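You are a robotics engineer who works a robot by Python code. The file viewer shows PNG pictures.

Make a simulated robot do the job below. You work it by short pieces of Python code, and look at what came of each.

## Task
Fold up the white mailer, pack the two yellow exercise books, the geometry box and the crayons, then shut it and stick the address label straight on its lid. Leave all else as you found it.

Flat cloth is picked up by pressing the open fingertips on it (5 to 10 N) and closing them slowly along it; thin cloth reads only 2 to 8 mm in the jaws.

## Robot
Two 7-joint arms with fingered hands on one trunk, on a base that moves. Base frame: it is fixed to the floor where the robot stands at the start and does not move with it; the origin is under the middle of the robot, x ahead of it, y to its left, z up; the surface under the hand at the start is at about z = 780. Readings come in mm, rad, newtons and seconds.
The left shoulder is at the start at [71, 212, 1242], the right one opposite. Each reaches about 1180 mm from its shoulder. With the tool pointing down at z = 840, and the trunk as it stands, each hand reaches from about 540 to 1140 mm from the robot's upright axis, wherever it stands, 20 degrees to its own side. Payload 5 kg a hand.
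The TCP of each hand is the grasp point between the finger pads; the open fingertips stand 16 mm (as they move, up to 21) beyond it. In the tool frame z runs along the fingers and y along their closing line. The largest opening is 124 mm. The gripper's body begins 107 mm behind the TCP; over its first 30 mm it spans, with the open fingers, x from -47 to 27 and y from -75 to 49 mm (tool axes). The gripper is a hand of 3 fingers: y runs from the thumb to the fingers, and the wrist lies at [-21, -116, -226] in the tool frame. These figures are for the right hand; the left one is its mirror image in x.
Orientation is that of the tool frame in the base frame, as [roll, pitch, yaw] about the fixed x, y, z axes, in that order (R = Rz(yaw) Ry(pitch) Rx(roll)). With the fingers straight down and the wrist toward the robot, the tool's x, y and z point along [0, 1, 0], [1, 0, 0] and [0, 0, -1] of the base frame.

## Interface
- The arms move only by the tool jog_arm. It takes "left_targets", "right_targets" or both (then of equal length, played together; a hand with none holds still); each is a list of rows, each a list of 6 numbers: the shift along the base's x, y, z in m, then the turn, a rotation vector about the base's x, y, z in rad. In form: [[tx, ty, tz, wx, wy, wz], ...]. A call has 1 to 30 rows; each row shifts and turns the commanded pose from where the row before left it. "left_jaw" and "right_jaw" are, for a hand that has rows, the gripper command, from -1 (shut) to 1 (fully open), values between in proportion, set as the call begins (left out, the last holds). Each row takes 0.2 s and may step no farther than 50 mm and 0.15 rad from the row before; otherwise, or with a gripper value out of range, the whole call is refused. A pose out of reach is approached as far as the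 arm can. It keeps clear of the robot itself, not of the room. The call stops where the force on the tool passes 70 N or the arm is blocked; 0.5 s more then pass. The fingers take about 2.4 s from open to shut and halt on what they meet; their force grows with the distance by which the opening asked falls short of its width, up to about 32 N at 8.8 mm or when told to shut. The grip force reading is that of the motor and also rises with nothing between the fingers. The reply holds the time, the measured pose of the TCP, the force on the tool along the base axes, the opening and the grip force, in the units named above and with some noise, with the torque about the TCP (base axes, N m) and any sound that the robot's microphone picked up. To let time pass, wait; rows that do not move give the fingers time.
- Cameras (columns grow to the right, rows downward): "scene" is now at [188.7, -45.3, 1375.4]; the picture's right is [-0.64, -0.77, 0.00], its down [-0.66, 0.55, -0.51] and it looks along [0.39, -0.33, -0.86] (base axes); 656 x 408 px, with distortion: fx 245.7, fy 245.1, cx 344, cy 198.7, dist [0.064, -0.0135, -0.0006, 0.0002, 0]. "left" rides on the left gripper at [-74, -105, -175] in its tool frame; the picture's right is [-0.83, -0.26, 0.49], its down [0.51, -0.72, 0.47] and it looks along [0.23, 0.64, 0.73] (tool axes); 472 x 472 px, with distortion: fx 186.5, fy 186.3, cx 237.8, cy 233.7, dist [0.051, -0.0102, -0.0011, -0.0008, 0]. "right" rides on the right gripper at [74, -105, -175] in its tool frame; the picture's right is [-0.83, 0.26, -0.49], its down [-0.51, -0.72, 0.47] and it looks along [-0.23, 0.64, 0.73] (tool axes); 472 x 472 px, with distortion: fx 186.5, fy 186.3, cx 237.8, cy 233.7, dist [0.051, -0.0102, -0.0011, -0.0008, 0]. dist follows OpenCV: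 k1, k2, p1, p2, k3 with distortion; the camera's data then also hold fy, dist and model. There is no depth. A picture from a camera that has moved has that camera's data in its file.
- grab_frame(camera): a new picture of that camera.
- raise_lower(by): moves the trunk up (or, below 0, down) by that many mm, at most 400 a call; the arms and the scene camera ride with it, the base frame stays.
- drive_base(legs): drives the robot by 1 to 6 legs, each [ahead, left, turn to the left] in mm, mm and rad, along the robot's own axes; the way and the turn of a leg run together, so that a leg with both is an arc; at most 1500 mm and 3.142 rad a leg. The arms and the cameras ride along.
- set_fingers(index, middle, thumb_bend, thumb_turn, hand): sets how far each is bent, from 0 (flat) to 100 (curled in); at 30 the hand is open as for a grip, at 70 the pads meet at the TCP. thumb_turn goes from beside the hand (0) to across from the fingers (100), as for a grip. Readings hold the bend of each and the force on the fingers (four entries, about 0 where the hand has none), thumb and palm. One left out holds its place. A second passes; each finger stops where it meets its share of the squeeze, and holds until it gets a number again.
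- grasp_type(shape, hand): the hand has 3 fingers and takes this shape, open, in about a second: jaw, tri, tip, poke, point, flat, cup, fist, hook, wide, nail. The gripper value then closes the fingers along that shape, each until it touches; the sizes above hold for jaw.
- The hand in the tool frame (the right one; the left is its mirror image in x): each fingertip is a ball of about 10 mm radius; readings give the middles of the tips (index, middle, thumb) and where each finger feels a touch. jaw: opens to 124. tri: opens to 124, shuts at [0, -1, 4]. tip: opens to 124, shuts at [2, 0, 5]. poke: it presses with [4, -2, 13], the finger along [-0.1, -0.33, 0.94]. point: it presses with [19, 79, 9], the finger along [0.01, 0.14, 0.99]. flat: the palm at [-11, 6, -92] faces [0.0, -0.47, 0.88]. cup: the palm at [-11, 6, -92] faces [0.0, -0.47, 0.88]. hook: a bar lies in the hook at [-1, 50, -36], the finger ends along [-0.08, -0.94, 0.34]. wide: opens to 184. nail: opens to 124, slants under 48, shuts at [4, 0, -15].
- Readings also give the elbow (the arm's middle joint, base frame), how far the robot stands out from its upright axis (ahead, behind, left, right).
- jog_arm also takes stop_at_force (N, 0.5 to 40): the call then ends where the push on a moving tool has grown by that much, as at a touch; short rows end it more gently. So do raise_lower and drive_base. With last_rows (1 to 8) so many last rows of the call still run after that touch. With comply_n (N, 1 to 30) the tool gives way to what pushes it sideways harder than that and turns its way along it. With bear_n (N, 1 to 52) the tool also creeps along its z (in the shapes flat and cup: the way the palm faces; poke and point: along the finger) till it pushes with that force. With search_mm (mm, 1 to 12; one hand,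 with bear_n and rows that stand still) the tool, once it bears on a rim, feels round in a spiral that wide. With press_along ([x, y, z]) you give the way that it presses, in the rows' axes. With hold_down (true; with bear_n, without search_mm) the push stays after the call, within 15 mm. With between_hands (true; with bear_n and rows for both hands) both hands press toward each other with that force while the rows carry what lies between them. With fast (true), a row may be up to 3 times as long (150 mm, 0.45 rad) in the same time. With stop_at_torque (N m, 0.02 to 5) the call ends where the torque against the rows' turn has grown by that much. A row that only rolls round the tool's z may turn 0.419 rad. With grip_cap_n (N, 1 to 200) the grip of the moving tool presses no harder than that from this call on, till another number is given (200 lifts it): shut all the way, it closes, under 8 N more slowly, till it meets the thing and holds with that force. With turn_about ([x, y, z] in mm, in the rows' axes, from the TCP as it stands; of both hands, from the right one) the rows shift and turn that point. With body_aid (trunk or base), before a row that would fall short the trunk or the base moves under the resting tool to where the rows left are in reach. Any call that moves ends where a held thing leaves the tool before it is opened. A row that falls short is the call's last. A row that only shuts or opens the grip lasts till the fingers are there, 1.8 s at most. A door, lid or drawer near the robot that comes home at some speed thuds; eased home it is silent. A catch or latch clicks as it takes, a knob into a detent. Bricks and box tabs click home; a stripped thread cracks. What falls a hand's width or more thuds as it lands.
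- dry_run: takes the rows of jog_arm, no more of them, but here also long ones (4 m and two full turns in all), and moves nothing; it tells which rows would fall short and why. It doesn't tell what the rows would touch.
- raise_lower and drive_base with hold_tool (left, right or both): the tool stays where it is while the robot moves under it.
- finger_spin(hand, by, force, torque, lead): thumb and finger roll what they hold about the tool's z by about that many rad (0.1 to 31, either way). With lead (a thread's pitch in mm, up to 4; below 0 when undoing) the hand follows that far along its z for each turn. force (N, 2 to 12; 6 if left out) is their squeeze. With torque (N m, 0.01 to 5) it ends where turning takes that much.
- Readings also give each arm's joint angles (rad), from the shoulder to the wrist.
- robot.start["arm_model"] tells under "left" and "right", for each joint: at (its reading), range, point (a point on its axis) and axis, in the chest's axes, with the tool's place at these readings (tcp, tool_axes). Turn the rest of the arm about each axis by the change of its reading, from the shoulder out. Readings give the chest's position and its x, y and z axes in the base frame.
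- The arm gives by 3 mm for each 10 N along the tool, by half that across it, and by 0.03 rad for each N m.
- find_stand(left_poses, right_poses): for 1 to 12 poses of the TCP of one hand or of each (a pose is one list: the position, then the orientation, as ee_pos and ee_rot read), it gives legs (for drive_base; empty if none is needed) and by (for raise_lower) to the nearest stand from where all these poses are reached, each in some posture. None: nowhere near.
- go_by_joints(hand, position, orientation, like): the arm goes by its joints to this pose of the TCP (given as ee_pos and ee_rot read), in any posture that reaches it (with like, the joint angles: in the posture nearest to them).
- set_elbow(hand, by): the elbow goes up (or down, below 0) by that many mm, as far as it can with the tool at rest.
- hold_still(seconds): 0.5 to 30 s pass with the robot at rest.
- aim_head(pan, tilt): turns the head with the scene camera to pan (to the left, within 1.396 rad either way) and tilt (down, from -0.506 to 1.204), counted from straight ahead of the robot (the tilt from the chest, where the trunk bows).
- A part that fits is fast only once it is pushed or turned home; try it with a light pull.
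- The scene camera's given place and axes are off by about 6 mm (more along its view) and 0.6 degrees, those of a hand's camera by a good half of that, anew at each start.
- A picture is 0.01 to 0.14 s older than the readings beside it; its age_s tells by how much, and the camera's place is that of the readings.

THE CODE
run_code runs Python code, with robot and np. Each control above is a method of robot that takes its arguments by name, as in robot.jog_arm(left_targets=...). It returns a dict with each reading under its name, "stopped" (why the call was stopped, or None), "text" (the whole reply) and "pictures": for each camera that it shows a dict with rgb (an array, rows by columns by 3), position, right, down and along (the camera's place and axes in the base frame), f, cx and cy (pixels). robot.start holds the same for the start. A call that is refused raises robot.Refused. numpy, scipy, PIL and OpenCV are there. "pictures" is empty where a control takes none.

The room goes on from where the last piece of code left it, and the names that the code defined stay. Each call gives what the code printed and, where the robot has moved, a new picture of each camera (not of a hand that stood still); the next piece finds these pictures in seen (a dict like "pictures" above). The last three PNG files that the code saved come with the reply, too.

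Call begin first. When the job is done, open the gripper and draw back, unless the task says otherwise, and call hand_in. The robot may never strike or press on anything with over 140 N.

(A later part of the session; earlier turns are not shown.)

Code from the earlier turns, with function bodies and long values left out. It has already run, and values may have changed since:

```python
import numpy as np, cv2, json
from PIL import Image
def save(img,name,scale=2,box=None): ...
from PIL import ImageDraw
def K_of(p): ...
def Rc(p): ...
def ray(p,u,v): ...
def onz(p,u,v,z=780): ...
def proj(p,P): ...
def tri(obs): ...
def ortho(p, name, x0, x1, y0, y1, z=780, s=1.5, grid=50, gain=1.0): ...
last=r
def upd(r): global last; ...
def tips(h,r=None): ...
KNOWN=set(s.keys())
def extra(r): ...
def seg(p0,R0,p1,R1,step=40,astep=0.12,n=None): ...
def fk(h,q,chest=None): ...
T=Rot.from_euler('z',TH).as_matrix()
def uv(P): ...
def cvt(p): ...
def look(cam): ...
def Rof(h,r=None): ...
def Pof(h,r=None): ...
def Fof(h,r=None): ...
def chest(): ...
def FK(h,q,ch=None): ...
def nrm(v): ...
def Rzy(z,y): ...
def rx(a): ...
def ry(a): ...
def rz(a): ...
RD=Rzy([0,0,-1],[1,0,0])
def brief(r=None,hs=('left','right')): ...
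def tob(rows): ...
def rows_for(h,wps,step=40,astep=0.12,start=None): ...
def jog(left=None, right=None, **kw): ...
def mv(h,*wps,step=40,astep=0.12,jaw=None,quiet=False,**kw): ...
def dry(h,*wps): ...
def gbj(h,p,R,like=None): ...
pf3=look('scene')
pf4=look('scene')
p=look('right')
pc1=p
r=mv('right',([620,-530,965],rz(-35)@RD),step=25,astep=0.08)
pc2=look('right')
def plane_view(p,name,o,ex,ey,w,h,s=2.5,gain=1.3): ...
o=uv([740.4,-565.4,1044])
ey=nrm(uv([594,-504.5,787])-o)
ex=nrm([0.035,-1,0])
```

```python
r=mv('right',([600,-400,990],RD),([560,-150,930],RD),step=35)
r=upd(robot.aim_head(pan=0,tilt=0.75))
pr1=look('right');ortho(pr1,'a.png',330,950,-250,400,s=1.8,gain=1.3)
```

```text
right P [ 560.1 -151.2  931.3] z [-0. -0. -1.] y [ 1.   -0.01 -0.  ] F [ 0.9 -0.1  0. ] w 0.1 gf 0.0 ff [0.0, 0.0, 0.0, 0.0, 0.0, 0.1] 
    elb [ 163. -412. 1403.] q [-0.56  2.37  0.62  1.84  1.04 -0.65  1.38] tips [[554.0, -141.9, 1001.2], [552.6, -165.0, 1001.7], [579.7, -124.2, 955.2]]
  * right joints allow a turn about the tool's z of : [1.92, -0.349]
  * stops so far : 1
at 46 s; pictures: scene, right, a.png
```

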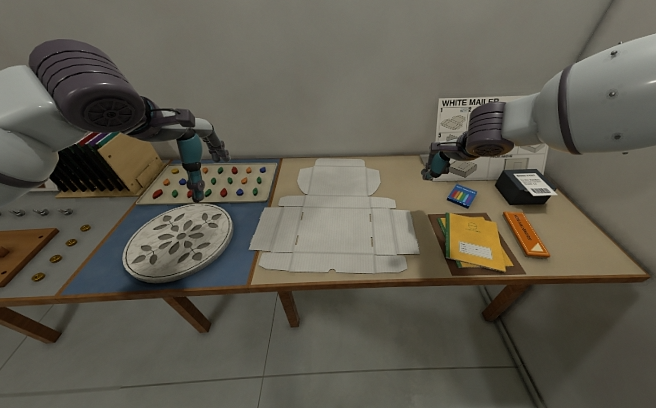

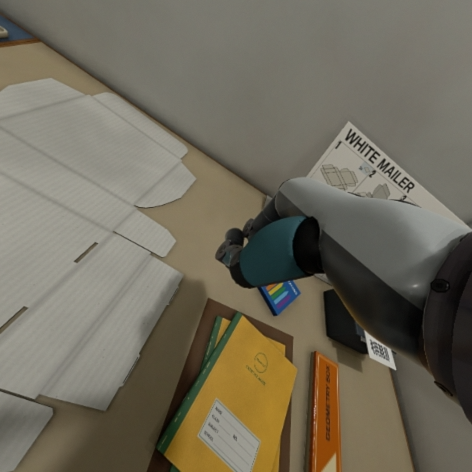

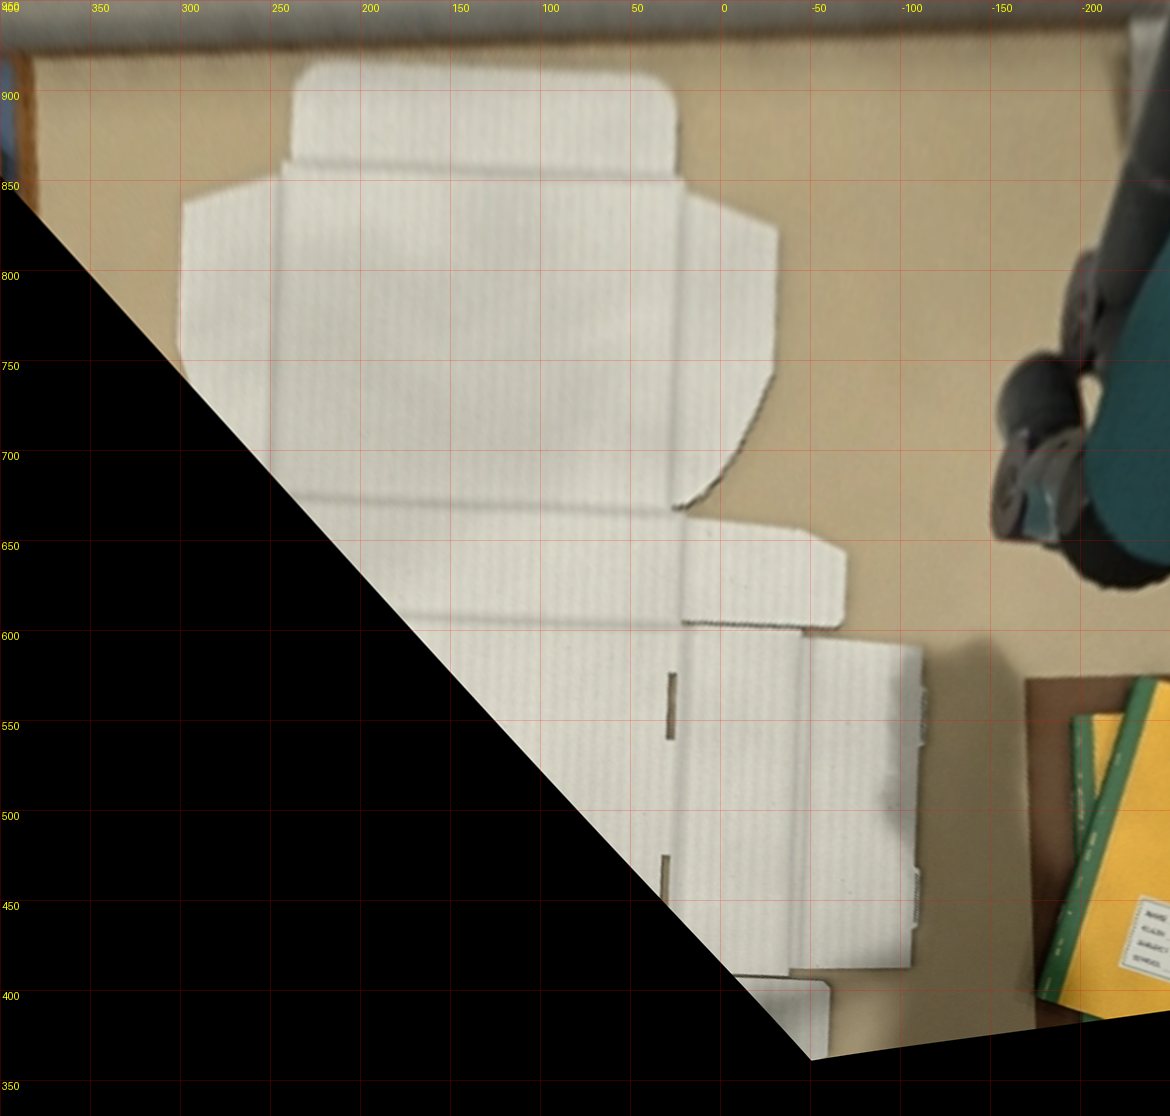

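```python
r=mv('right',([400,-60,860],RD@rx(-0)),step=35)
pr2=look('right');save(pr2['rgb'],'b.png',2.5)
ortho(pr2,'a.png',300,950,-250,420,s=1.8,gain=1.3)
```

```text
right P [399.2 -60.9 858.3] z [-0.  0. -1.] y [ 1. -0. -0.] F [0.2 0.3 0.5] w 0.1 gf 0.0 ff [0.0, 0.0, 0.1, 0.1, 0.0, 0.1] 
    elb [ 173. -421. 1347.] q [-0.72  2.34  0.7   2.23  0.62 -0.96  1.84] tips [[393.1, -51.6, 928.2], [391.8, -74.7, 928.7], [418.7, -33.8, 882.2]]
  * right joints allow a turn about the tool's z of : [1.571, -6.283]
  * stops so far : 1
at 48 s; pictures: scene, right, b.png, a.png
```

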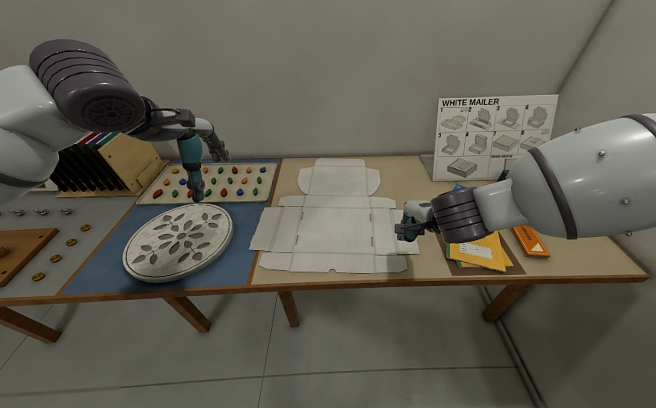

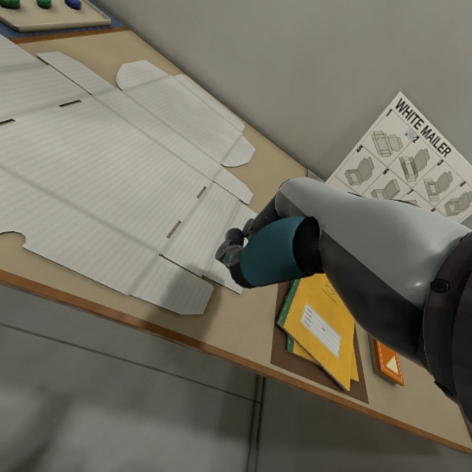

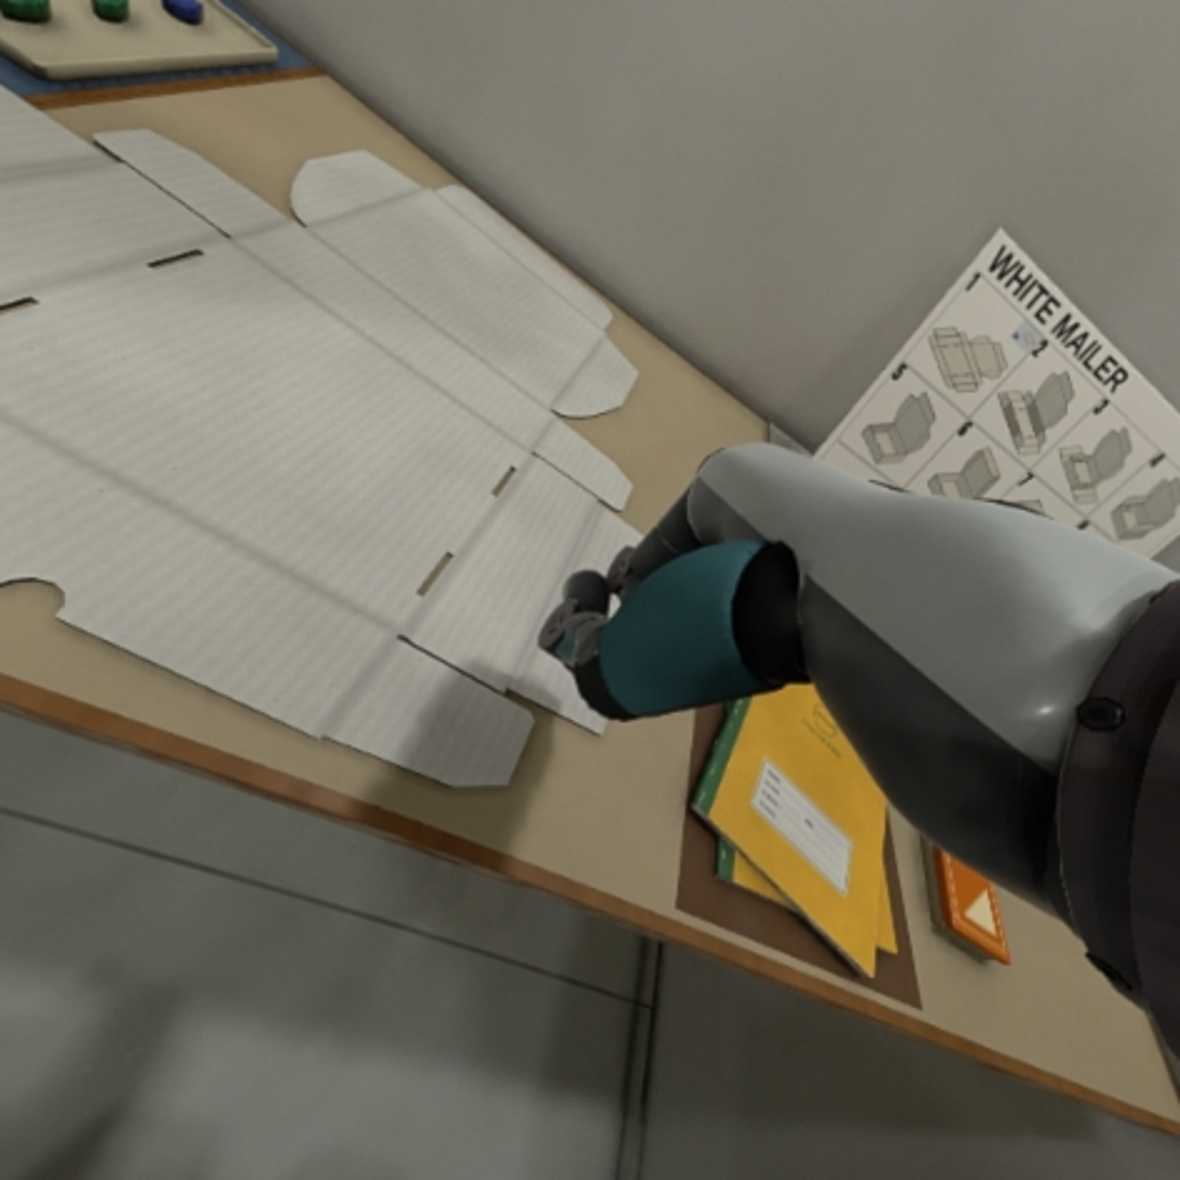

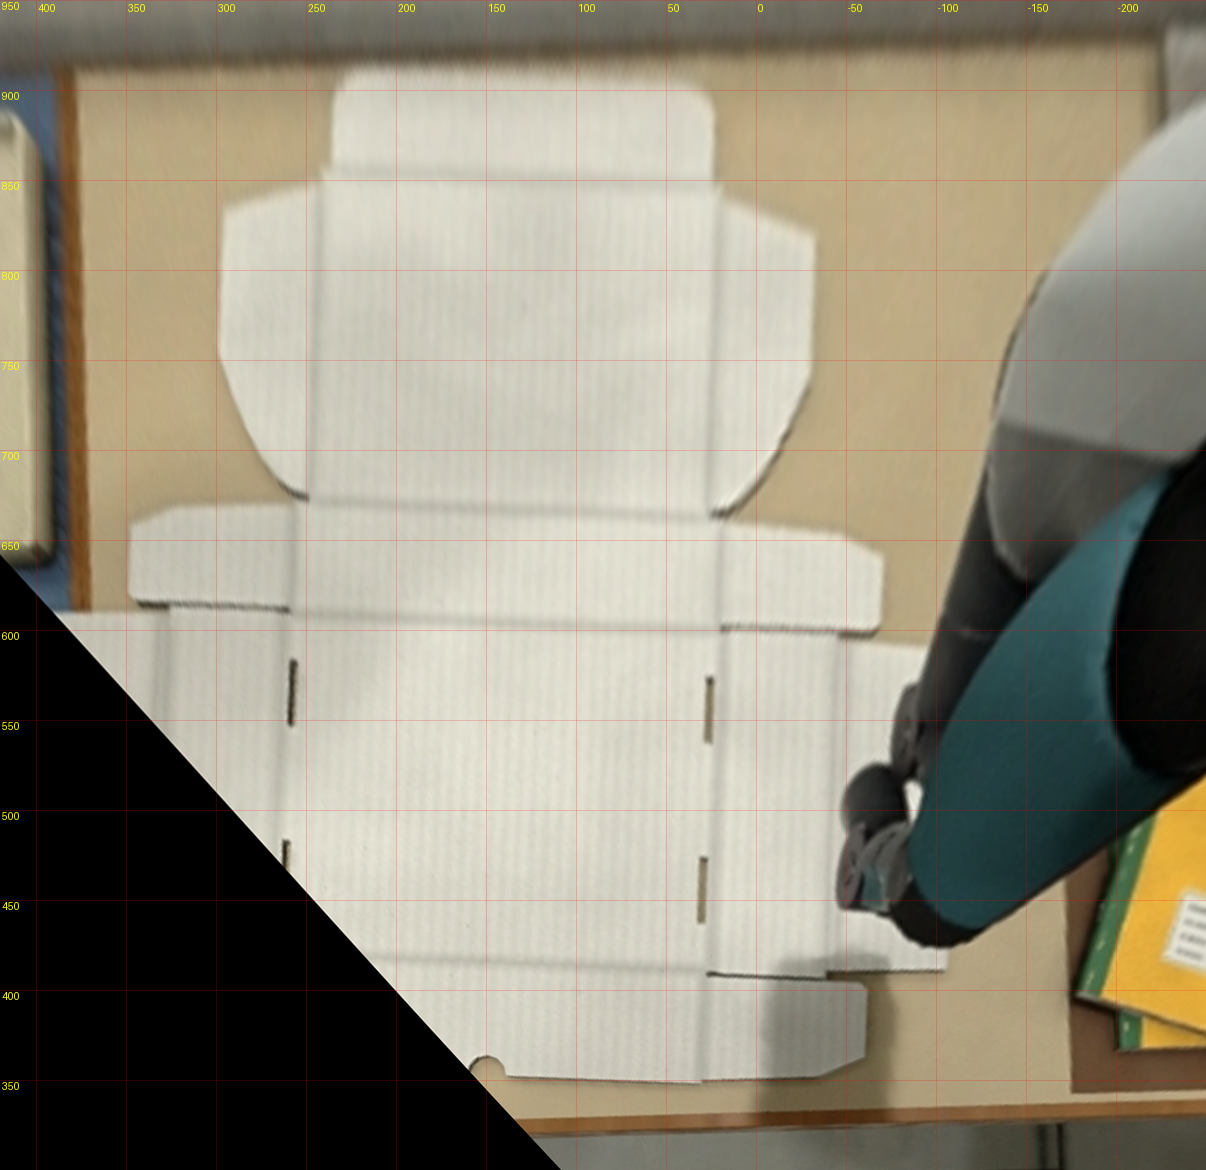

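```python
Rv=Rzy([0,-1,0],[0.5,0,0.87])
dry('left',([400,300,1150],Rzy([0,-0.7,-0.7],[1,0,0.3])),([270,100,1250],Rv))
```

```text
every row is in reach
at 48 s; pictures: scene
```

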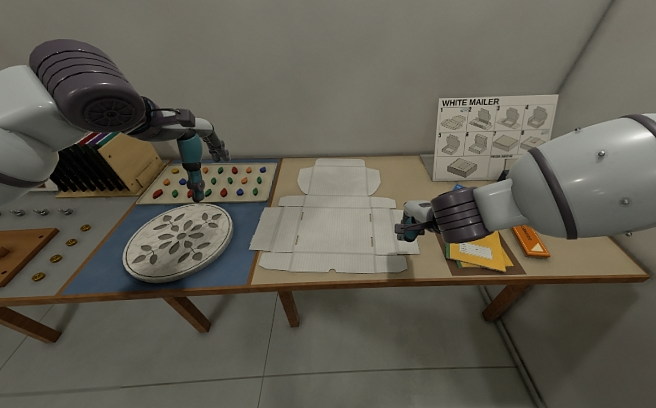

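```python
r=mv('left',([400,300,1150],Rzy([0,-0.7,-0.7],[1,0,0.3])),([250,80,1260],Rv))
r=upd(robot.aim_head(pan=0,tilt=0.15))
def handview(p,h,s=2.2,x=0):
    R=Rof(h);o=Pof(h)+R@np.array([x,150,-190.])
    W=int(230*s);H=int(250*s)
    a,b=np.meshgrid(np.arange(W)/s,np.arange(H)/s)
    P=o+a.ravel()[:,None]*R[:,2]-b.ravel()[:,None]*R[:,1]
    q=np.nan_to_num(proj(p,P),nan=-10).astype(np.float32)
    im=cv2.remap(np.array(p['rgb']).astype(np.uint8),q[:,0].reshape(H,W),q[:,1].reshape(H,W),cv2.INTER_CUBIC)
    im=Image.fromarray(np.clip(im*1.6,0,255).astype(np.uint8));d=ImageDraw.Draw(im,'RGBA')
    for z in range(-150,41,50): d.line([((z+190)*s,0),((z+190)*s,H)],fill=(255,0,0,70));d.text(((z+190)*s,2),str(z),fill=(255,255,0))
    for y in range(-100,151,50): d.line([(0,(150-y)*s),(W,(150-y)*s)],fill=(255,0,0,70));d.text((2,(150-y)*s),str(y),fill=(255,255,0))
    return im
def sheet(ims,name,cols=3):
    w=max(i.width for i in ims);h=max(i.height for i in ims)
    S=Image.new('RGB',(w*min(cols,len(ims)),h*((len(ims)+cols-1)//cols)))
    for k,i in enumerate(ims): S.paste(i,((k%cols)*w,(k//cols)*h))
    S.save(name)
def jaw(h,v,n=1,**kw): return jog(**{h:[[0]*6]*n,h+'_jaw':v},**kw)
ims=[]
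for sh,j in [('jaw',None),('jaw',-1),('nail',-0.4),('nail',-1),('poke',None),('point',None)]:
    if j is None or last['left_shape']!=sh: upd(robot.grasp_type(shape=sh,hand='left'))
    if j is not None: jaw('left',j);jaw('left',j,4)
    print(sh,j,last['left_bend'],last['left_fingertips'],last['left_grip_width'])
    im=handview(look('scene'),'left');ImageDraw.Draw(im).text((200,20),f'{sh} {j}',fill=(255,255,255));ims.append(im)
sheet(ims,'a.png')
```

```text
left P [ 251.2   78.2 1260.5] z [ 0.   -1.   -0.01] y [ 0.5  -0.01  0.86] F [ 0.  -0.1  0.2] w 123.4 gf 0.1 ff [0.0, 0.0, 0.0, 0.1, 0.1, 0.1] 
    elb [ 36. 658. 950.] q [ 0.96  0.8  -0.62  2.45  0.78  0.03  0.98] tips [[280.1, 73.9, 1327.1], [301.3, 72.1, 1314.5], [215.6, 76.7, 1198.9]]
  * left joints allow a turn about the tool's z of : [4.014, -0.175]
  * stops so far : 1
jaw None [30.0, 30.0, 30.0, 97.0] [[-8.5, 72.1, 3.8], [16.1, 71.9, 5.8], [0.1, -71.2, 1.9]] 123.4
jaw -1 [71.0, 72.0, 72.0, 100.0] [[-9.8, 3.9, 4.2], [15.4, 2.0, 3.3], [1.1, -5.0, 2.8]] 0.0
nail -0.4 [69.0, 93.0, 50.0, 100.0] [[-4.4, 29.6, -15.2], [13.2, -4.2, -56.9], [-2.6, -29.8, -17.0]] 38.6
nail -1 [76.0, 100.0, 55.0, 100.0] [[-7.1, 5.8, -15.2], [12.5, -4.3, -69.2], [-1.4, -9.9, -17.0]] 0.2
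poke None [68.0, 92.0, 100.0, 95.0] [[-2.3, 8.6, 5.9], [12.9, -4.0, -53.9], [-13.8, 1.9, -47.1]] 0.2
point None [26.0, 96.0, 95.0, 61.0] [[-17.2, 77.8, 1.7], [14.1, -10.0, -62.1], [-24.3, 38.7, -31.8]] 0.2
at 72 s; pictures: scene, left, a.png
```

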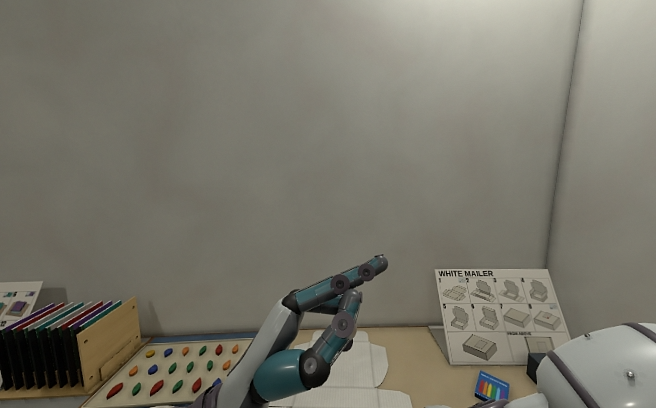

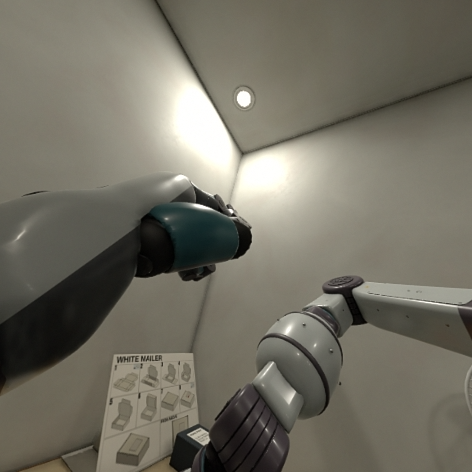

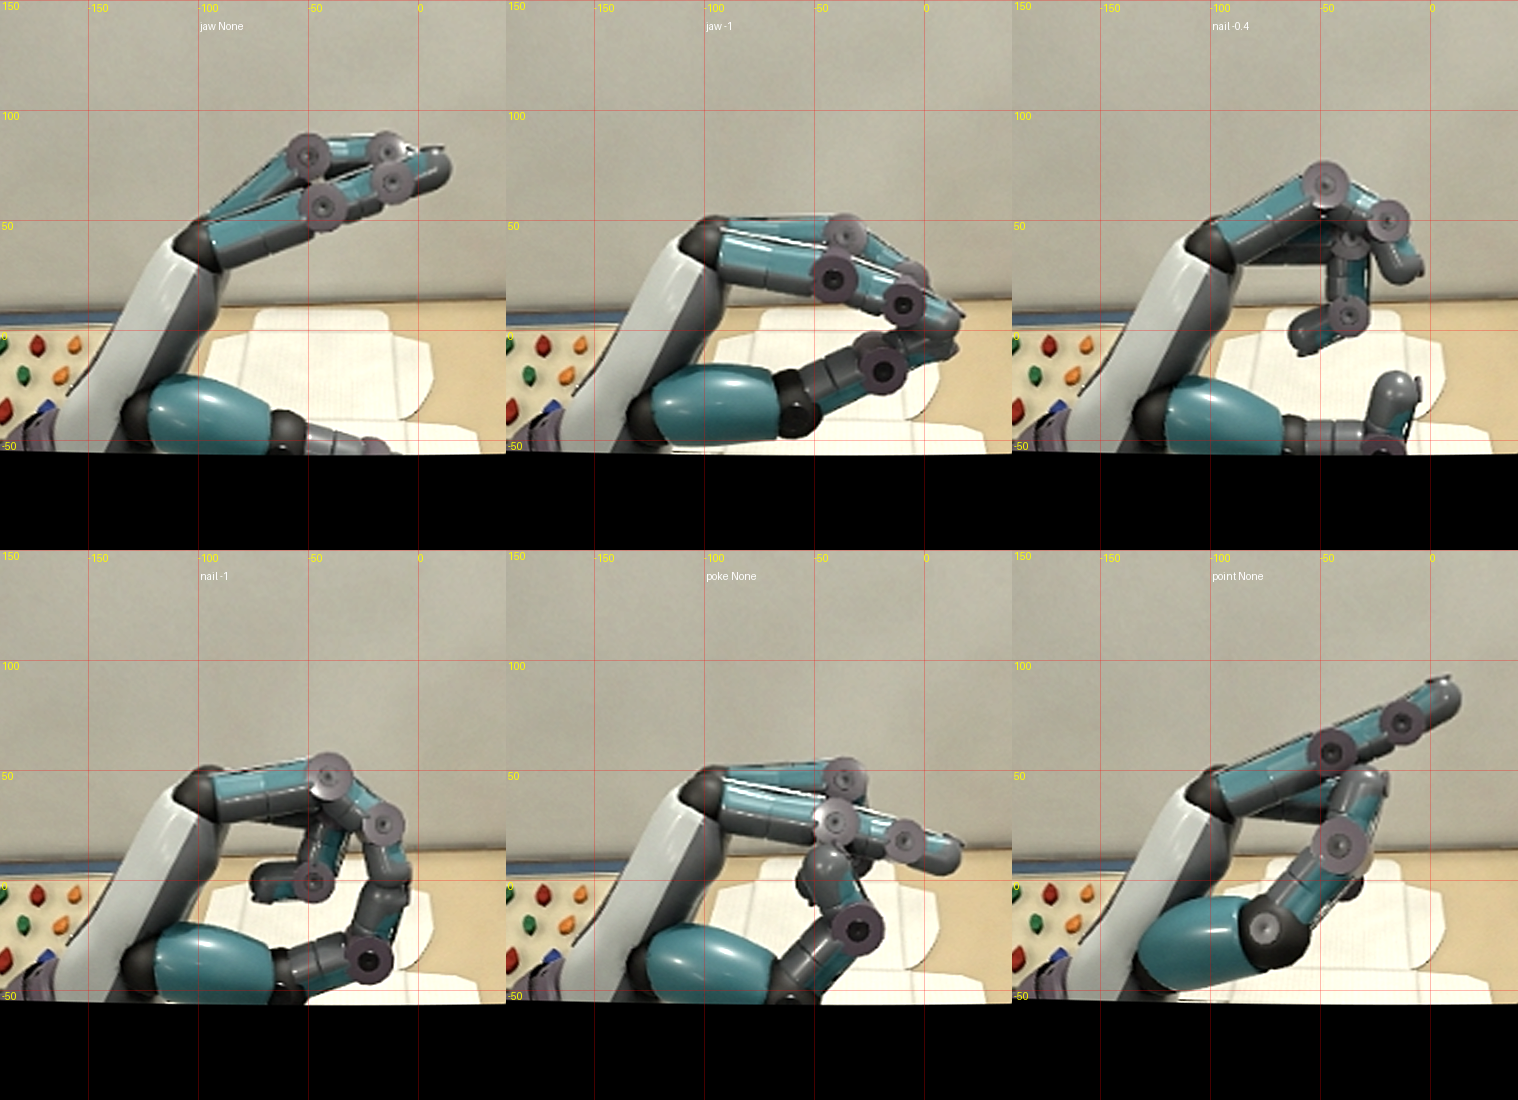

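```python
def tl(h,i=0): return np.array(last[h+'_fingertips'][i],float)
def tp(h,P,R,i=0): return (np.array(P,float)-R@tl(h,i),R)
def shape(h,sh): return upd(robot.grasp_type(shape=sh,hand=h))
def mv2(L,Rr,step=40,astep=0.12,quiet=False,**kw):
    # lists of waypoints, equal count, synchronised
    pl,Rl=Pof('left'),Rof('left');pr,Rr_=Pof('right'),Rof('right');a=[];b=[]
    for wl,wr in zip(L,Rr):
        n=max(len(seg(pl,Rl,wl[0],wl[1],step,astep)),len(seg(pr,Rr_,wr[0],wr[1],step,astep)))
        a+=seg(pl,Rl,wl[0],wl[1],n=n);b+=seg(pr,Rr_,wr[0],wr[1],n=n)
        pl,Rl=np.array(wl[0],float),wl[1];pr,Rr_=np.array(wr[0],float),wr[1]
    r=jog(left=a,right=b,**kw)
    if not quiet or r['stopped']: brief(r)
    return r
def rel(h,d,n=1,**kw):
    r=jog(**{h:[list(np.array(d,float)/1000/n)+[0,0,0]]*n},**kw);return r
def touch(h,d=(0,0,-30),f=3,step=2,**kw):
    n=int(np.ceil(np.linalg.norm(d)/step))
    r=rel(h,d,min(n,30),stop_at_force=f,**kw);brief(r,(h,));return r
KNOWN|={'stops so far'}
def extra(r):
    for k in r:
        if k not in KNOWN and 'joints allow' not in k and not k.startswith('stopped in'): print('  *',k,':',r[k])
    for ln in r['text'].split('\n'):
        if ln.split(':')[0] not in r: print('  >',ln)
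shape('left','poke');shape('right','poke')
r=upd(robot.aim_head(pan=0,tilt=0.7))
RL=rz(-45)@RD;RR=rz(45)@RD
mv('left',([400,280,1100],Rzy([0,-0.7,-0.7],[1,-0.3,0.3])),tp('left',[510,225,830],RL))
mv('right',tp('right',[510,60,830],RR))
```

```text
left P [498.7 238.9 839.6] z [-0.   -0.01 -1.  ] y [ 0.7  -0.71  0.01] F [-0.4  0.7  0.3] w 0.2 gf 0.1 ff [0.0, 0.1, 0.0, 0.0, 0.1, 0.0] 
    elb [ 126.  652. 1026.] q [ 1.32  0.8  -1.    1.83  1.06 -1.04  0.09] tips [[506.9, 227.5, 832.7], [505.0, 251.9, 895.5], [493.6, 170.9, 877.4]]
right P [513.7  58.2 832.8] z [-0.01 -0.   -1.  ] y [ 0.71  0.71 -0.  ] F [-0.3 -0.8 -0.4] w 0.1 gf 0.1 ff [0.0, 0.0, 0.0, 0.0, 0.1, 0.1] 
    elb [ 246. -332. 1322.] q [-0.86  2.57  0.8   1.77  1.16 -0.34  0.73] tips [[511.2, 62.1, 829.1], [520.5, 46.4, 888.9], [504.8, 61.5, 882.6]]
at 83 s; pictures: scene, right, left
```

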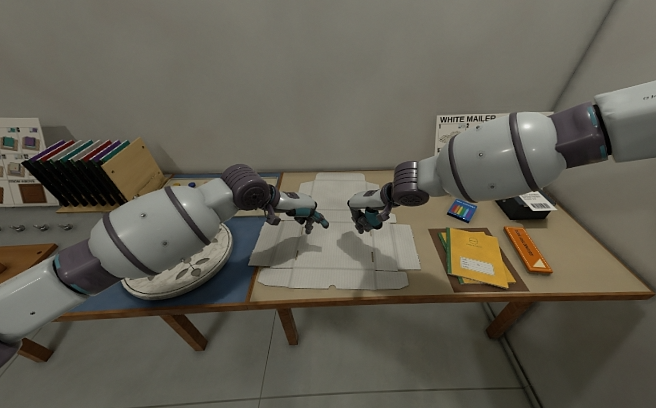

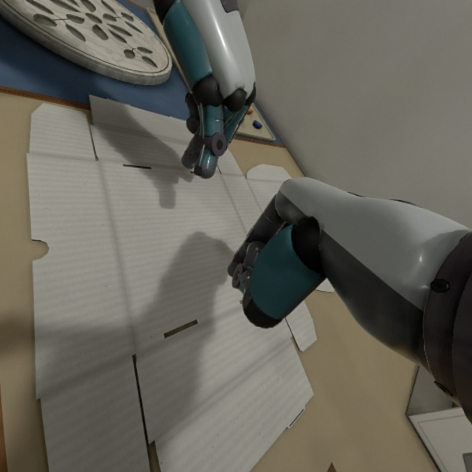

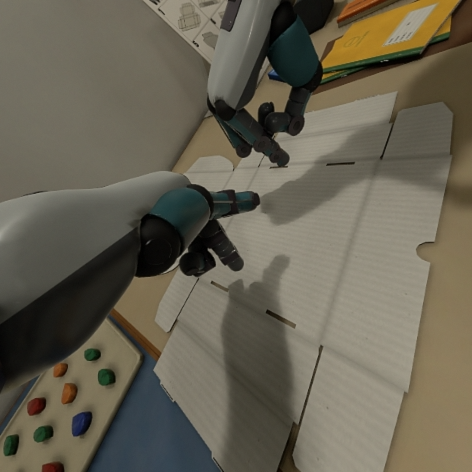

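```python
rel('left',[0,20,50],2);shape('left','jaw');shape('left','poke');print(last['left_fingertips'],last['right_fingertips'])
mv('left',tp('left',[510,225,805],RL));mv('right',tp('right',[510,60,805],RR))
touch('left',f=3);touch('right',f=3)
r=upd(robot.hold_still(seconds=0.5));brief(r)
```

```text
[[-3.6, 5.9, 6.5], [12.2, -3.8, -50.5], [-14.9, -0.9, -44.4]] [[4.5, 1.0, 3.7], [-13.0, -3.8, -56.1], [8.8, -4.2, -49.7]]
left P [508.2 231.  811.2] z [ 0.  0. -1.] y [ 0.71 -0.71 -0.  ] F [-0.2  1.1  0.2] w 0.0 gf 0.0 ff [0.0, 0.0, 0.0, 0.1, 0.0, 0.0] 
    elb [ 130.  642. 1016.] q [ 1.31  0.77 -1.03  1.78  1.03 -1.02  0.09] tips [[506.2, 227.4, 807.9], [514.5, 242.9, 868.9], [499.2, 226.6, 861.3]]
right P [512.9  55.2 809. ] z [ 0.   -0.01 -1.  ] y [ 0.71  0.71 -0.  ] F [ 0.8 -0.4 -0.8] w 0.1 gf 0.2 ff [0.0, 0.1, 0.0, 0.1, 0.1, 0.0] 
    elb [ 248. -338. 1297.] q [-0.91  2.56  0.83  1.76  1.06 -0.36  0.78] tips [[510.5, 59.1, 805.3], [519.1, 43.7, 865.2], [503.5, 58.8, 858.6]]
STOPPED: stopped in row 8 (left hand): the force on the tool changed by as much as was asked; the commanded pose now lies on the row's line, as far along as the tool got
left P [509.6 231.2 798.2] z [ 0.  0. -1.] y [ 0.71 -0.71 -0.  ] F [-0.3 -0.7  0.3] w 0.0 gf 0.1 ff [0.2, 0.0, 0.0, 0.0, 0.1, 0.1] 
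    elb [ 125.  639. 1012.] q [ 1.3   0.76 -1.04  1.77  1.02 -1.    0.08] tips [[507.6, 227.5, 794.9], [515.8, 243.2, 855.9], [500.5, 226.9, 848.3]]
STOPPED: stopped in row 8 (right hand): the force on the tool changed by as much as was asked; the commanded pose now lies on the row's line, as far along as the tool got
right P [513.3  55.  797.4] z [ 0.01 -0.01 -1.  ] y [ 0.71  0.71 -0.  ] F [0.6 0.5 0.6] w 0.1 gf 0.1 ff [0.9, 0.0, 0.1, 0.0, 0.1, 0.0] 
    elb [ 250. -337. 1289.] q [-0.93  2.56  0.84  1.75  1.04 -0.35  0.79] tips [[510.9, 58.9, 793.7], [519.5, 43.5, 853.6], [503.9, 58.6, 847.0]]
  * right_touch : [[7.6, 5.0, 15.0], None, None]
left P [509.6 231.2 798.2] z [ 0.  0. -1.] y [ 0.71 -0.71 -0.  ] F [ 0.2 -0.2  1.1] w 0.0 gf 0.1 ff [0.1, 0.0, 0.0, 0.0, 0.0, 0.0] 
    elb [ 125.  639. 1012.] q [ 1.3   0.76 -1.04  1.77  1.02 -1.    0.08] tips [[507.6, 227.5, 794.9], [515.8, 243.2, 855.9], [500.5, 226.9, 848.3]]
right P [513.3  54.8 797.1] z [ 0.   -0.01 -1.  ] y [ 0.71  0.71 -0.  ] F [0.6 1.1 0.9] w 0.1 gf 0.1 ff [0.1, 0.0, 0.0, 0.1, 0.0, 0.0] 
    elb [ 250. -337. 1289.] q [-0.93  2.56  0.84  1.75  1.04 -0.35  0.79] tips [[510.8, 58.7, 793.4], [519.5, 43.3, 853.3], [503.9, 58.4, 846.7]]
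  * left_mean force : [0.02, 0.31, 0.06]
  * right_mean force : [-0.3, -0.23, 0.69]
at 93 s; pictures: scene, right, left
```

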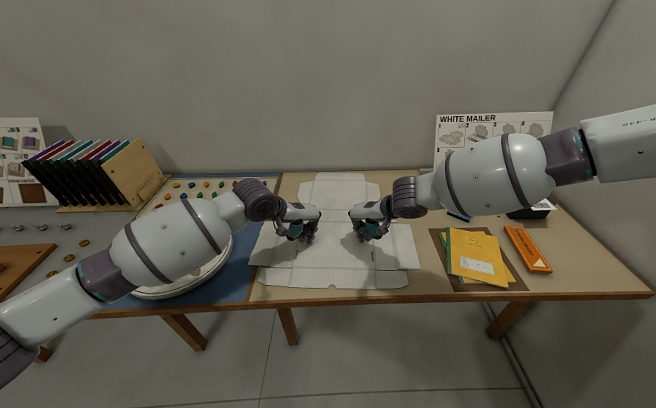

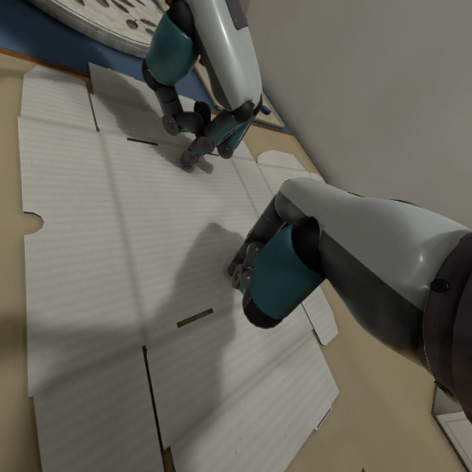

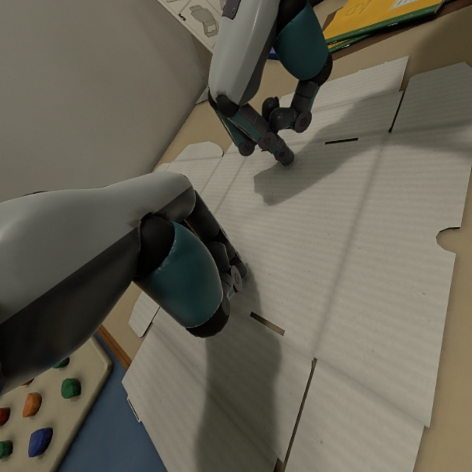

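```python
def brief(r=None,hs=('left','right')):
    r=r or last
    if r.get('stopped'): print('STOPPED:',r['stopped'][:110])
    for h in hs:
        R=Rof(h,r)
        F=T.T@np.array(r.get(h+'_mean force',r[h+'_contact_force']),float)
        print(h[0].upper(),'P',np.round(Pof(h,r),1),'z',np.round(R[:,2],2),'y',np.round(R[:,1],2),'F',np.round(F,1),'w',r[h+'_grip_width'],'ff',[r[h+'_finger forces'][i] for i in (0,1,4,5)],'elb',uv(r[h+'_elbow']).round(),'q',np.round(r[h+'_joint angles'],1),'\n    tips',tips(h,r).round(1).tolist(),('touch '+str([None if t is None else (Pof(h,r)+R@np.array(t)).round(1).tolist() for t in r[h+'_touch']])) if h+'_touch' in r else '')
    extra(r)
KNOWN|={'left_touch','right_touch','left_mean force','right_mean force'}
ZR=[0]*6
r=jog(left=[[0,0,-0.003,0,0,0],ZR,ZR,ZR],right=[[0,0,-0.0025,0,0,0],ZR,ZR,ZR]);brief(r)
```

```text
L P [509.9 230.9 798. ] z [ 0. -0. -1.] y [ 0.71 -0.71  0.  ] F [0.8 0.  4.2] w 0.0 ff [4.5, 0.0, 0.0, 0.0] elb [ 127.  638. 1011.] q [ 1.3  0.8 -1.   1.8  1.  -1.   0.1] 
    tips [[508.0, 227.2, 794.1], [516.0, 243.2, 855.6], [501.1, 228.4, 848.4]] touch [[508.8, 221.0, 782.7], None, None]
R P [511.1  55.8 799.3] z [ 0.01 -0.   -1.  ] y [0.71 0.71 0.  ] F [-0.2  0.7  5.1] w 0.1 ff [5.8, 0.0, 0.0, 0.0] elb [ 247. -338. 1287.] q [-0.9  2.6  0.8  1.8  1.  -0.4  0.8] 
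    tips [[508.7, 59.7, 795.6], [517.2, 44.1, 855.5], [501.6, 59.3, 848.9]] touch [[508.8, 64.4, 784.5], None, None]
at 95 s; pictures: scene
```

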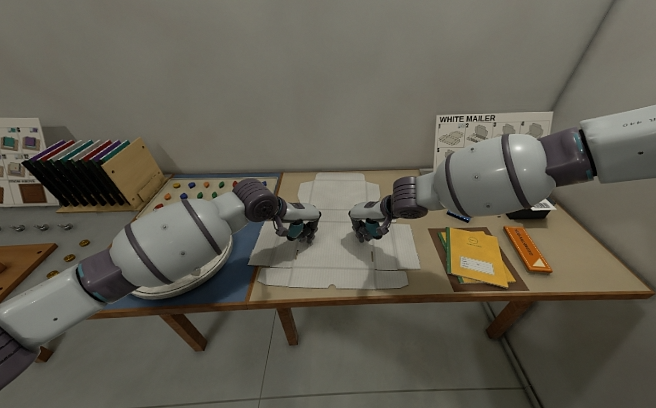

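```python
n=12
r=jog(left=[[-0.089/n,0,0,0,0,0]]*n+[ZR]*2,right=[[-0.080/n,0,0,0,0,0]]*n+[ZR]*2);brief(r)
ortho(look('scene'),'a.png',230,950,-250,450,z=782,s=1.4,gain=1.2)
```

```text
L P [420.1 231.4 796.7] z [ 0. -0. -1.] y [ 0.71 -0.71  0.  ] F [1.1 0.7 4.8] w 0.0 ff [4.5, 0.0, 0.1, 0.0] elb [  78.  677. 1009.] q [ 1.2  0.9 -1.   2.   0.9 -1.   0.2] 
    tips [[419.1, 227.0, 793.4], [426.1, 243.7, 854.3], [411.3, 228.9, 847.1]] touch [[419.7, 220.2, 781.9], None, None]
R P [434.1  56.8 797.3] z [ 0.01 -0.   -1.  ] y [0.71 0.71 0.  ] F [ 1.3 -0.4  4.1] w 0.1 ff [3.4, 0.1, 0.0, 0.0] elb [ 222. -383. 1261.] q [-1.   2.4  0.9  2.   0.8 -0.5  1. ] 
    tips [[431.3, 59.9, 793.3], [440.1, 45.2, 853.5], [425.1, 58.9, 846.6]] touch [[432.1, 67.9, 782.8], None, None]
at 98 s; pictures: scene, right, left, a.png
```

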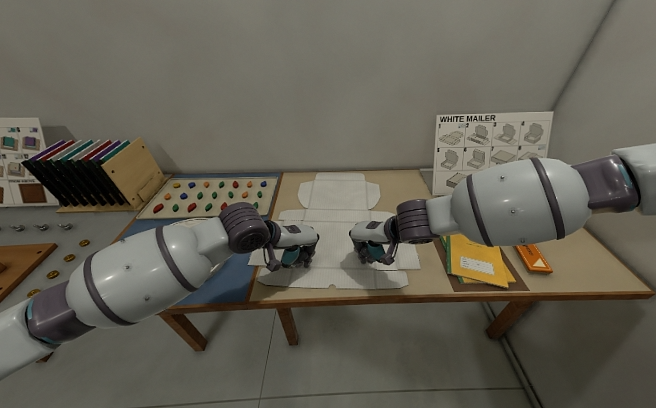

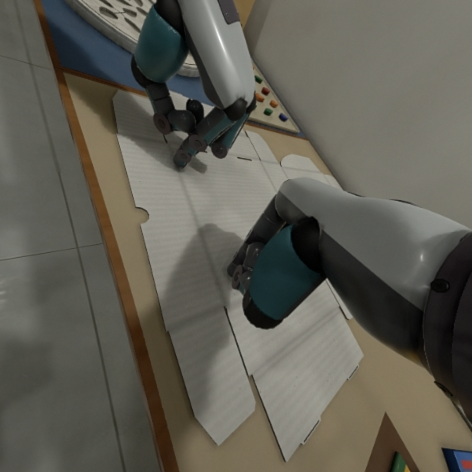

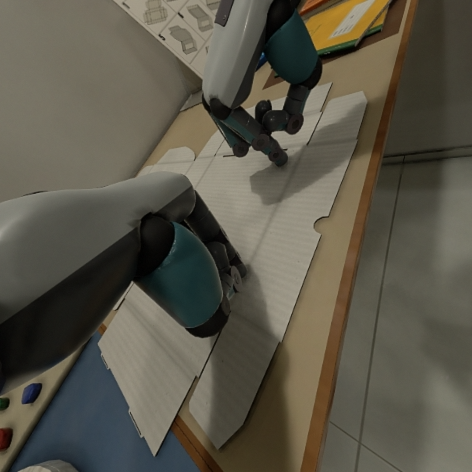

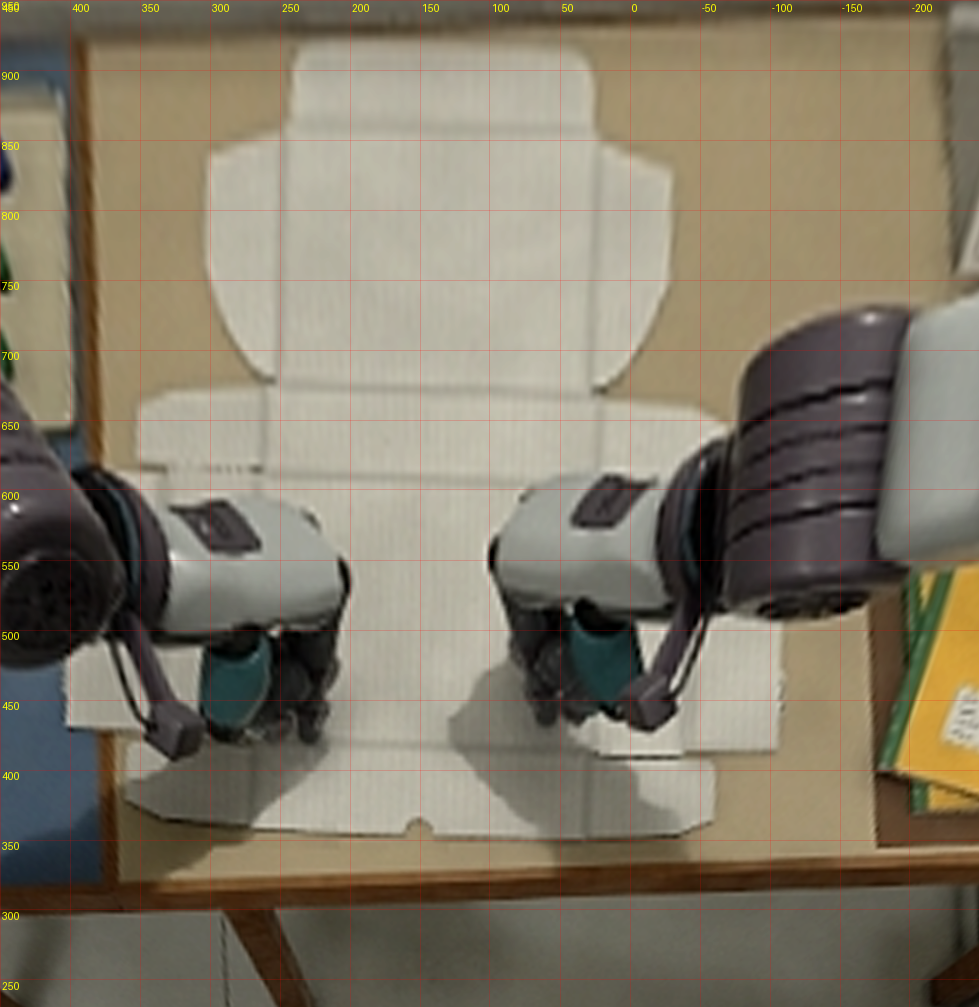

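```python
def still(t=0.6): return upd(robot.hold_still(seconds=t))
def reshape(h,sh):
    shape(h,'jaw');still(0.6)
    if sh!='jaw': shape(h,sh);still(1.0)
    print(h,sh,last[h+'_bend'],last[h+'_fingertips'])
def tilt(yaw,t): return rz(yaw)@ry(-t)@RD   # tool z leaning by t toward its yaw direction
jog(left=[[0,0.02,0.03,0,0,0]]*2,right=[[0,-0.02,0.03,0,0,0]]*2)
reshape('left','point');reshape('right','point')
RL=tilt(-35,10);RR=tilt(35,10)
mv2([tp('left',[540,230,830],RL),tp('left',[540,230,803],RL)],[tp('right',[540,55,830],RR),tp('right',[540,55,803],RR)],quiet=True)
touch('left',f=3);touch('right',f=3)
r=jog(left=[[0,0,-0.004,0,0,0],ZR,ZR,ZR],right=[[0,0,-0.004,0,0,0],ZR,ZR,ZR]);brief(r)
```

```text
left point [28.0, 100.0, 100.0, 87.0] [[-18.0, 72.6, 3.0], [14.2, -8.8, -68.2], [-24.0, 37.5, -31.7]]
right point [28.0, 100.0, 100.0, 87.0] [[19.3, 77.4, 0.4], [-14.4, -8.9, -69.0], [23.5, 37.0, -31.7]]
STOPPED: stopped in row 9 (left hand): the force on the tool changed by as much as was asked; the commanded pose now li
L P [494.3 284.  780.2] z [ 0.15 -0.1  -0.98] y [ 0.81 -0.57  0.18] F [ 0.3  0.2 -1.2] w 0.1 ff [0.0, 0.1, 0.0, 0.1] elb [ 53. 685. 998.] q [ 1.1  0.9 -0.9  1.9  0.8 -0.8  0.3] 
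    tips [[547.9, 223.2, 795.9], [485.5, 307.7, 845.7], [506.1, 248.5, 819.6]] 
STOPPED: stopped in row 9 (right hand): the force on the tool changed by as much as was asked; the commanded pose now l
R P [490.4  -4.7 777.5] z [ 0.14  0.11 -0.98] y [0.8  0.57 0.18] F [-0.5 -0.6  1.9] w 0.1 ff [2.1, 0.1, 0.0, 0.1] elb [ 186. -423. 1228.] q [-1.1  2.3  0.9  1.9  0.3 -0.4  1.4] 
    tips [[541.5, 55.0, 791.1], [481.6, -28.9, 843.7], [502.0, 32.1, 815.4]] touch [[541.7, 54.2, 783.4], None, None]
L P [492.2 284.4 777.2] z [ 0.15 -0.1  -0.98] y [ 0.8  -0.57  0.18] F [0.  0.1 0.5] w 0.0 ff [0.3, 0.1, 0.1, 0.0] elb [ 52. 687. 998.] q [ 1.1  0.9 -0.9  1.9  0.8 -0.8  0.3] 
    tips [[544.0, 224.4, 790.9], [483.2, 308.2, 842.7], [503.9, 248.9, 816.7]] touch [[544.8, 223.8, 782.5], None, None]
R P [491.5  -6.2 775.4] z [ 0.15  0.11 -0.98] y [0.8  0.57 0.19] F [-0.9 -1.2  5.3] w 0.1 ff [5.0, 0.0, 0.0, 0.0] elb [ 183. -426. 1223.] q [-1.1  2.3  0.9  1.9  0.3 -0.4  1.4] 
    tips [[543.3, 53.1, 791.1], [482.3, -30.7, 841.5], [502.9, 30.4, 813.5]] touch [[543.6, 53.2, 782.5], None, None]
at 116 s; pictures: scene, right, left
```

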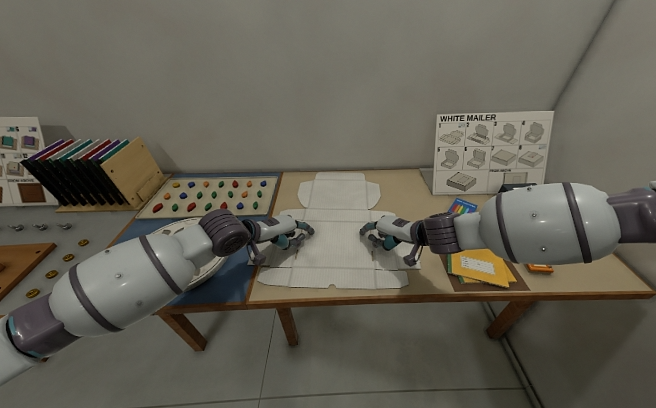

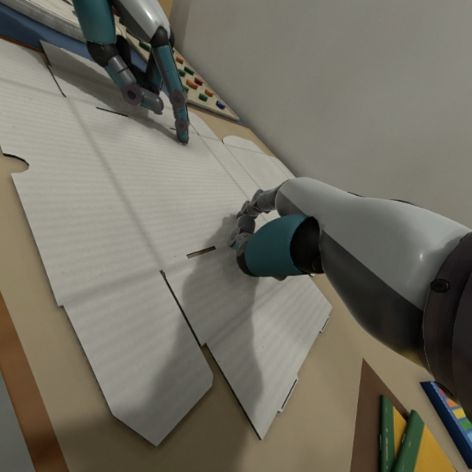

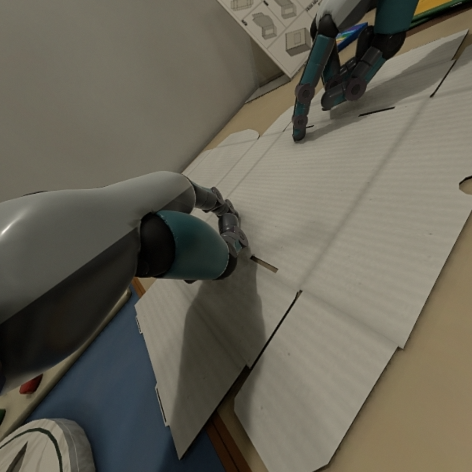

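```python
r=jog(left=[[0,0,-0.0035,0,0,0],ZR,ZR,ZR]);brief(r,('left',))
n=8
r=jog(left=[[-0.045/n,0,0,0,0,0]]*n+[ZR]*2,right=[[-0.040/n,0,0,0,0,0]]*n+[ZR]*2);brief(r)
```

```text
L P [494.1 284.8 775.7] z [ 0.15 -0.11 -0.98] y [ 0.8  -0.56  0.19] F [-0.9  0.8  3.7] w 0.0 ff [3.9, 0.0, 0.0, 0.1] elb [ 48. 687. 996.] q [ 1.1  0.9 -0.9  1.9  0.8 -0.8  0.3] 
    tips [[545.9, 225.8, 790.7], [484.8, 308.8, 841.0], [505.6, 249.5, 815.4]] touch [[546.3, 226.6, 782.8], None, None]
L P [448.5 283.6 776.3] z [ 0.15 -0.11 -0.98] y [ 0.8  -0.56  0.19] F [0.7 0.2 4.3] w 0.0 ff [4.7, 0.1, 0.1, 0.0] elb [ 22. 704. 999.] q [ 1.   1.  -0.9  2.   0.7 -0.8  0.4] 
    tips [[499.9, 224.5, 790.6], [439.1, 307.8, 841.5], [460.0, 248.4, 816.1]] touch [[499.7, 224.3, 783.5], None, None]
R P [449.   -4.7 775.3] z [ 0.15  0.11 -0.98] y [0.8  0.56 0.19] F [ 2.2 -0.1  5.7] w 0.1 ff [5.6, 0.0, 0.0, 0.0] elb [ 178. -432. 1233.] q [-1.1  2.3  0.9  2.   0.2 -0.5  1.5] 
    tips [[500.5, 54.8, 789.2], [439.7, -29.1, 841.4], [460.5, 31.9, 813.4]] touch [[501.1, 55.2, 782.6], None, None]
at 119 s; pictures: scene, right, left
```

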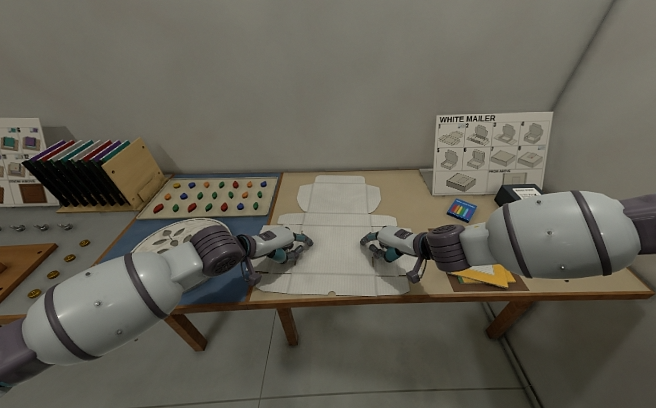

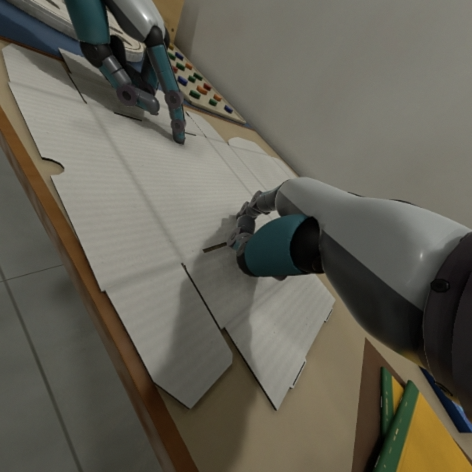

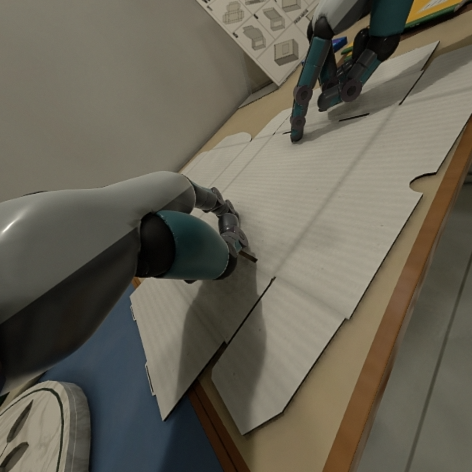

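```python
r=jog(left=[[0,0,-0.002,0,0,0]]+[[-0.058/n,0,0,0,0,0]]*n+[ZR]*2,right=[ZR]+[[-0.045/n,0,0,0,0,0]]*n+[ZR]*2);brief(r)
ims=[ortho(look(c),None,240,640,-150,420,z=782,s=1.2,gain=1.3) for c in ('left','right','scene')];sheet(ims,'a.png',2)
```

```text
L P [391.1 282.7 775.1] z [ 0.16 -0.11 -0.98] y [ 0.8  -0.56  0.2 ] F [1.6 0.6 5.6] w 0.0 ff [6.7, 0.0, 0.0, 0.0] elb [ -16.  723. 1004.] q [ 0.9  1.  -0.9  2.1  0.6 -0.8  0.5] 
    tips [[442.5, 223.7, 789.8], [381.3, 307.1, 840.2], [402.4, 247.6, 815.1]] touch [[441.6, 223.7, 782.3], None, None]
R P [405.2  -3.9 776.5] z [ 0.15  0.11 -0.98] y [0.8  0.57 0.19] F [ 1.4 -0.6  5.8] w 0.1 ff [6.4, 0.1, 0.0, 0.0] elb [ 164. -449. 1238.] q [-1.   2.3  0.8  2.1  0.1 -0.6  1.6] 
    tips [[456.6, 54.9, 791.1], [395.9, -28.3, 842.6], [416.6, 32.8, 814.6]] touch [[456.8, 55.4, 784.1], None, None]
at 121 s; pictures: scene, right, left, a.png
```

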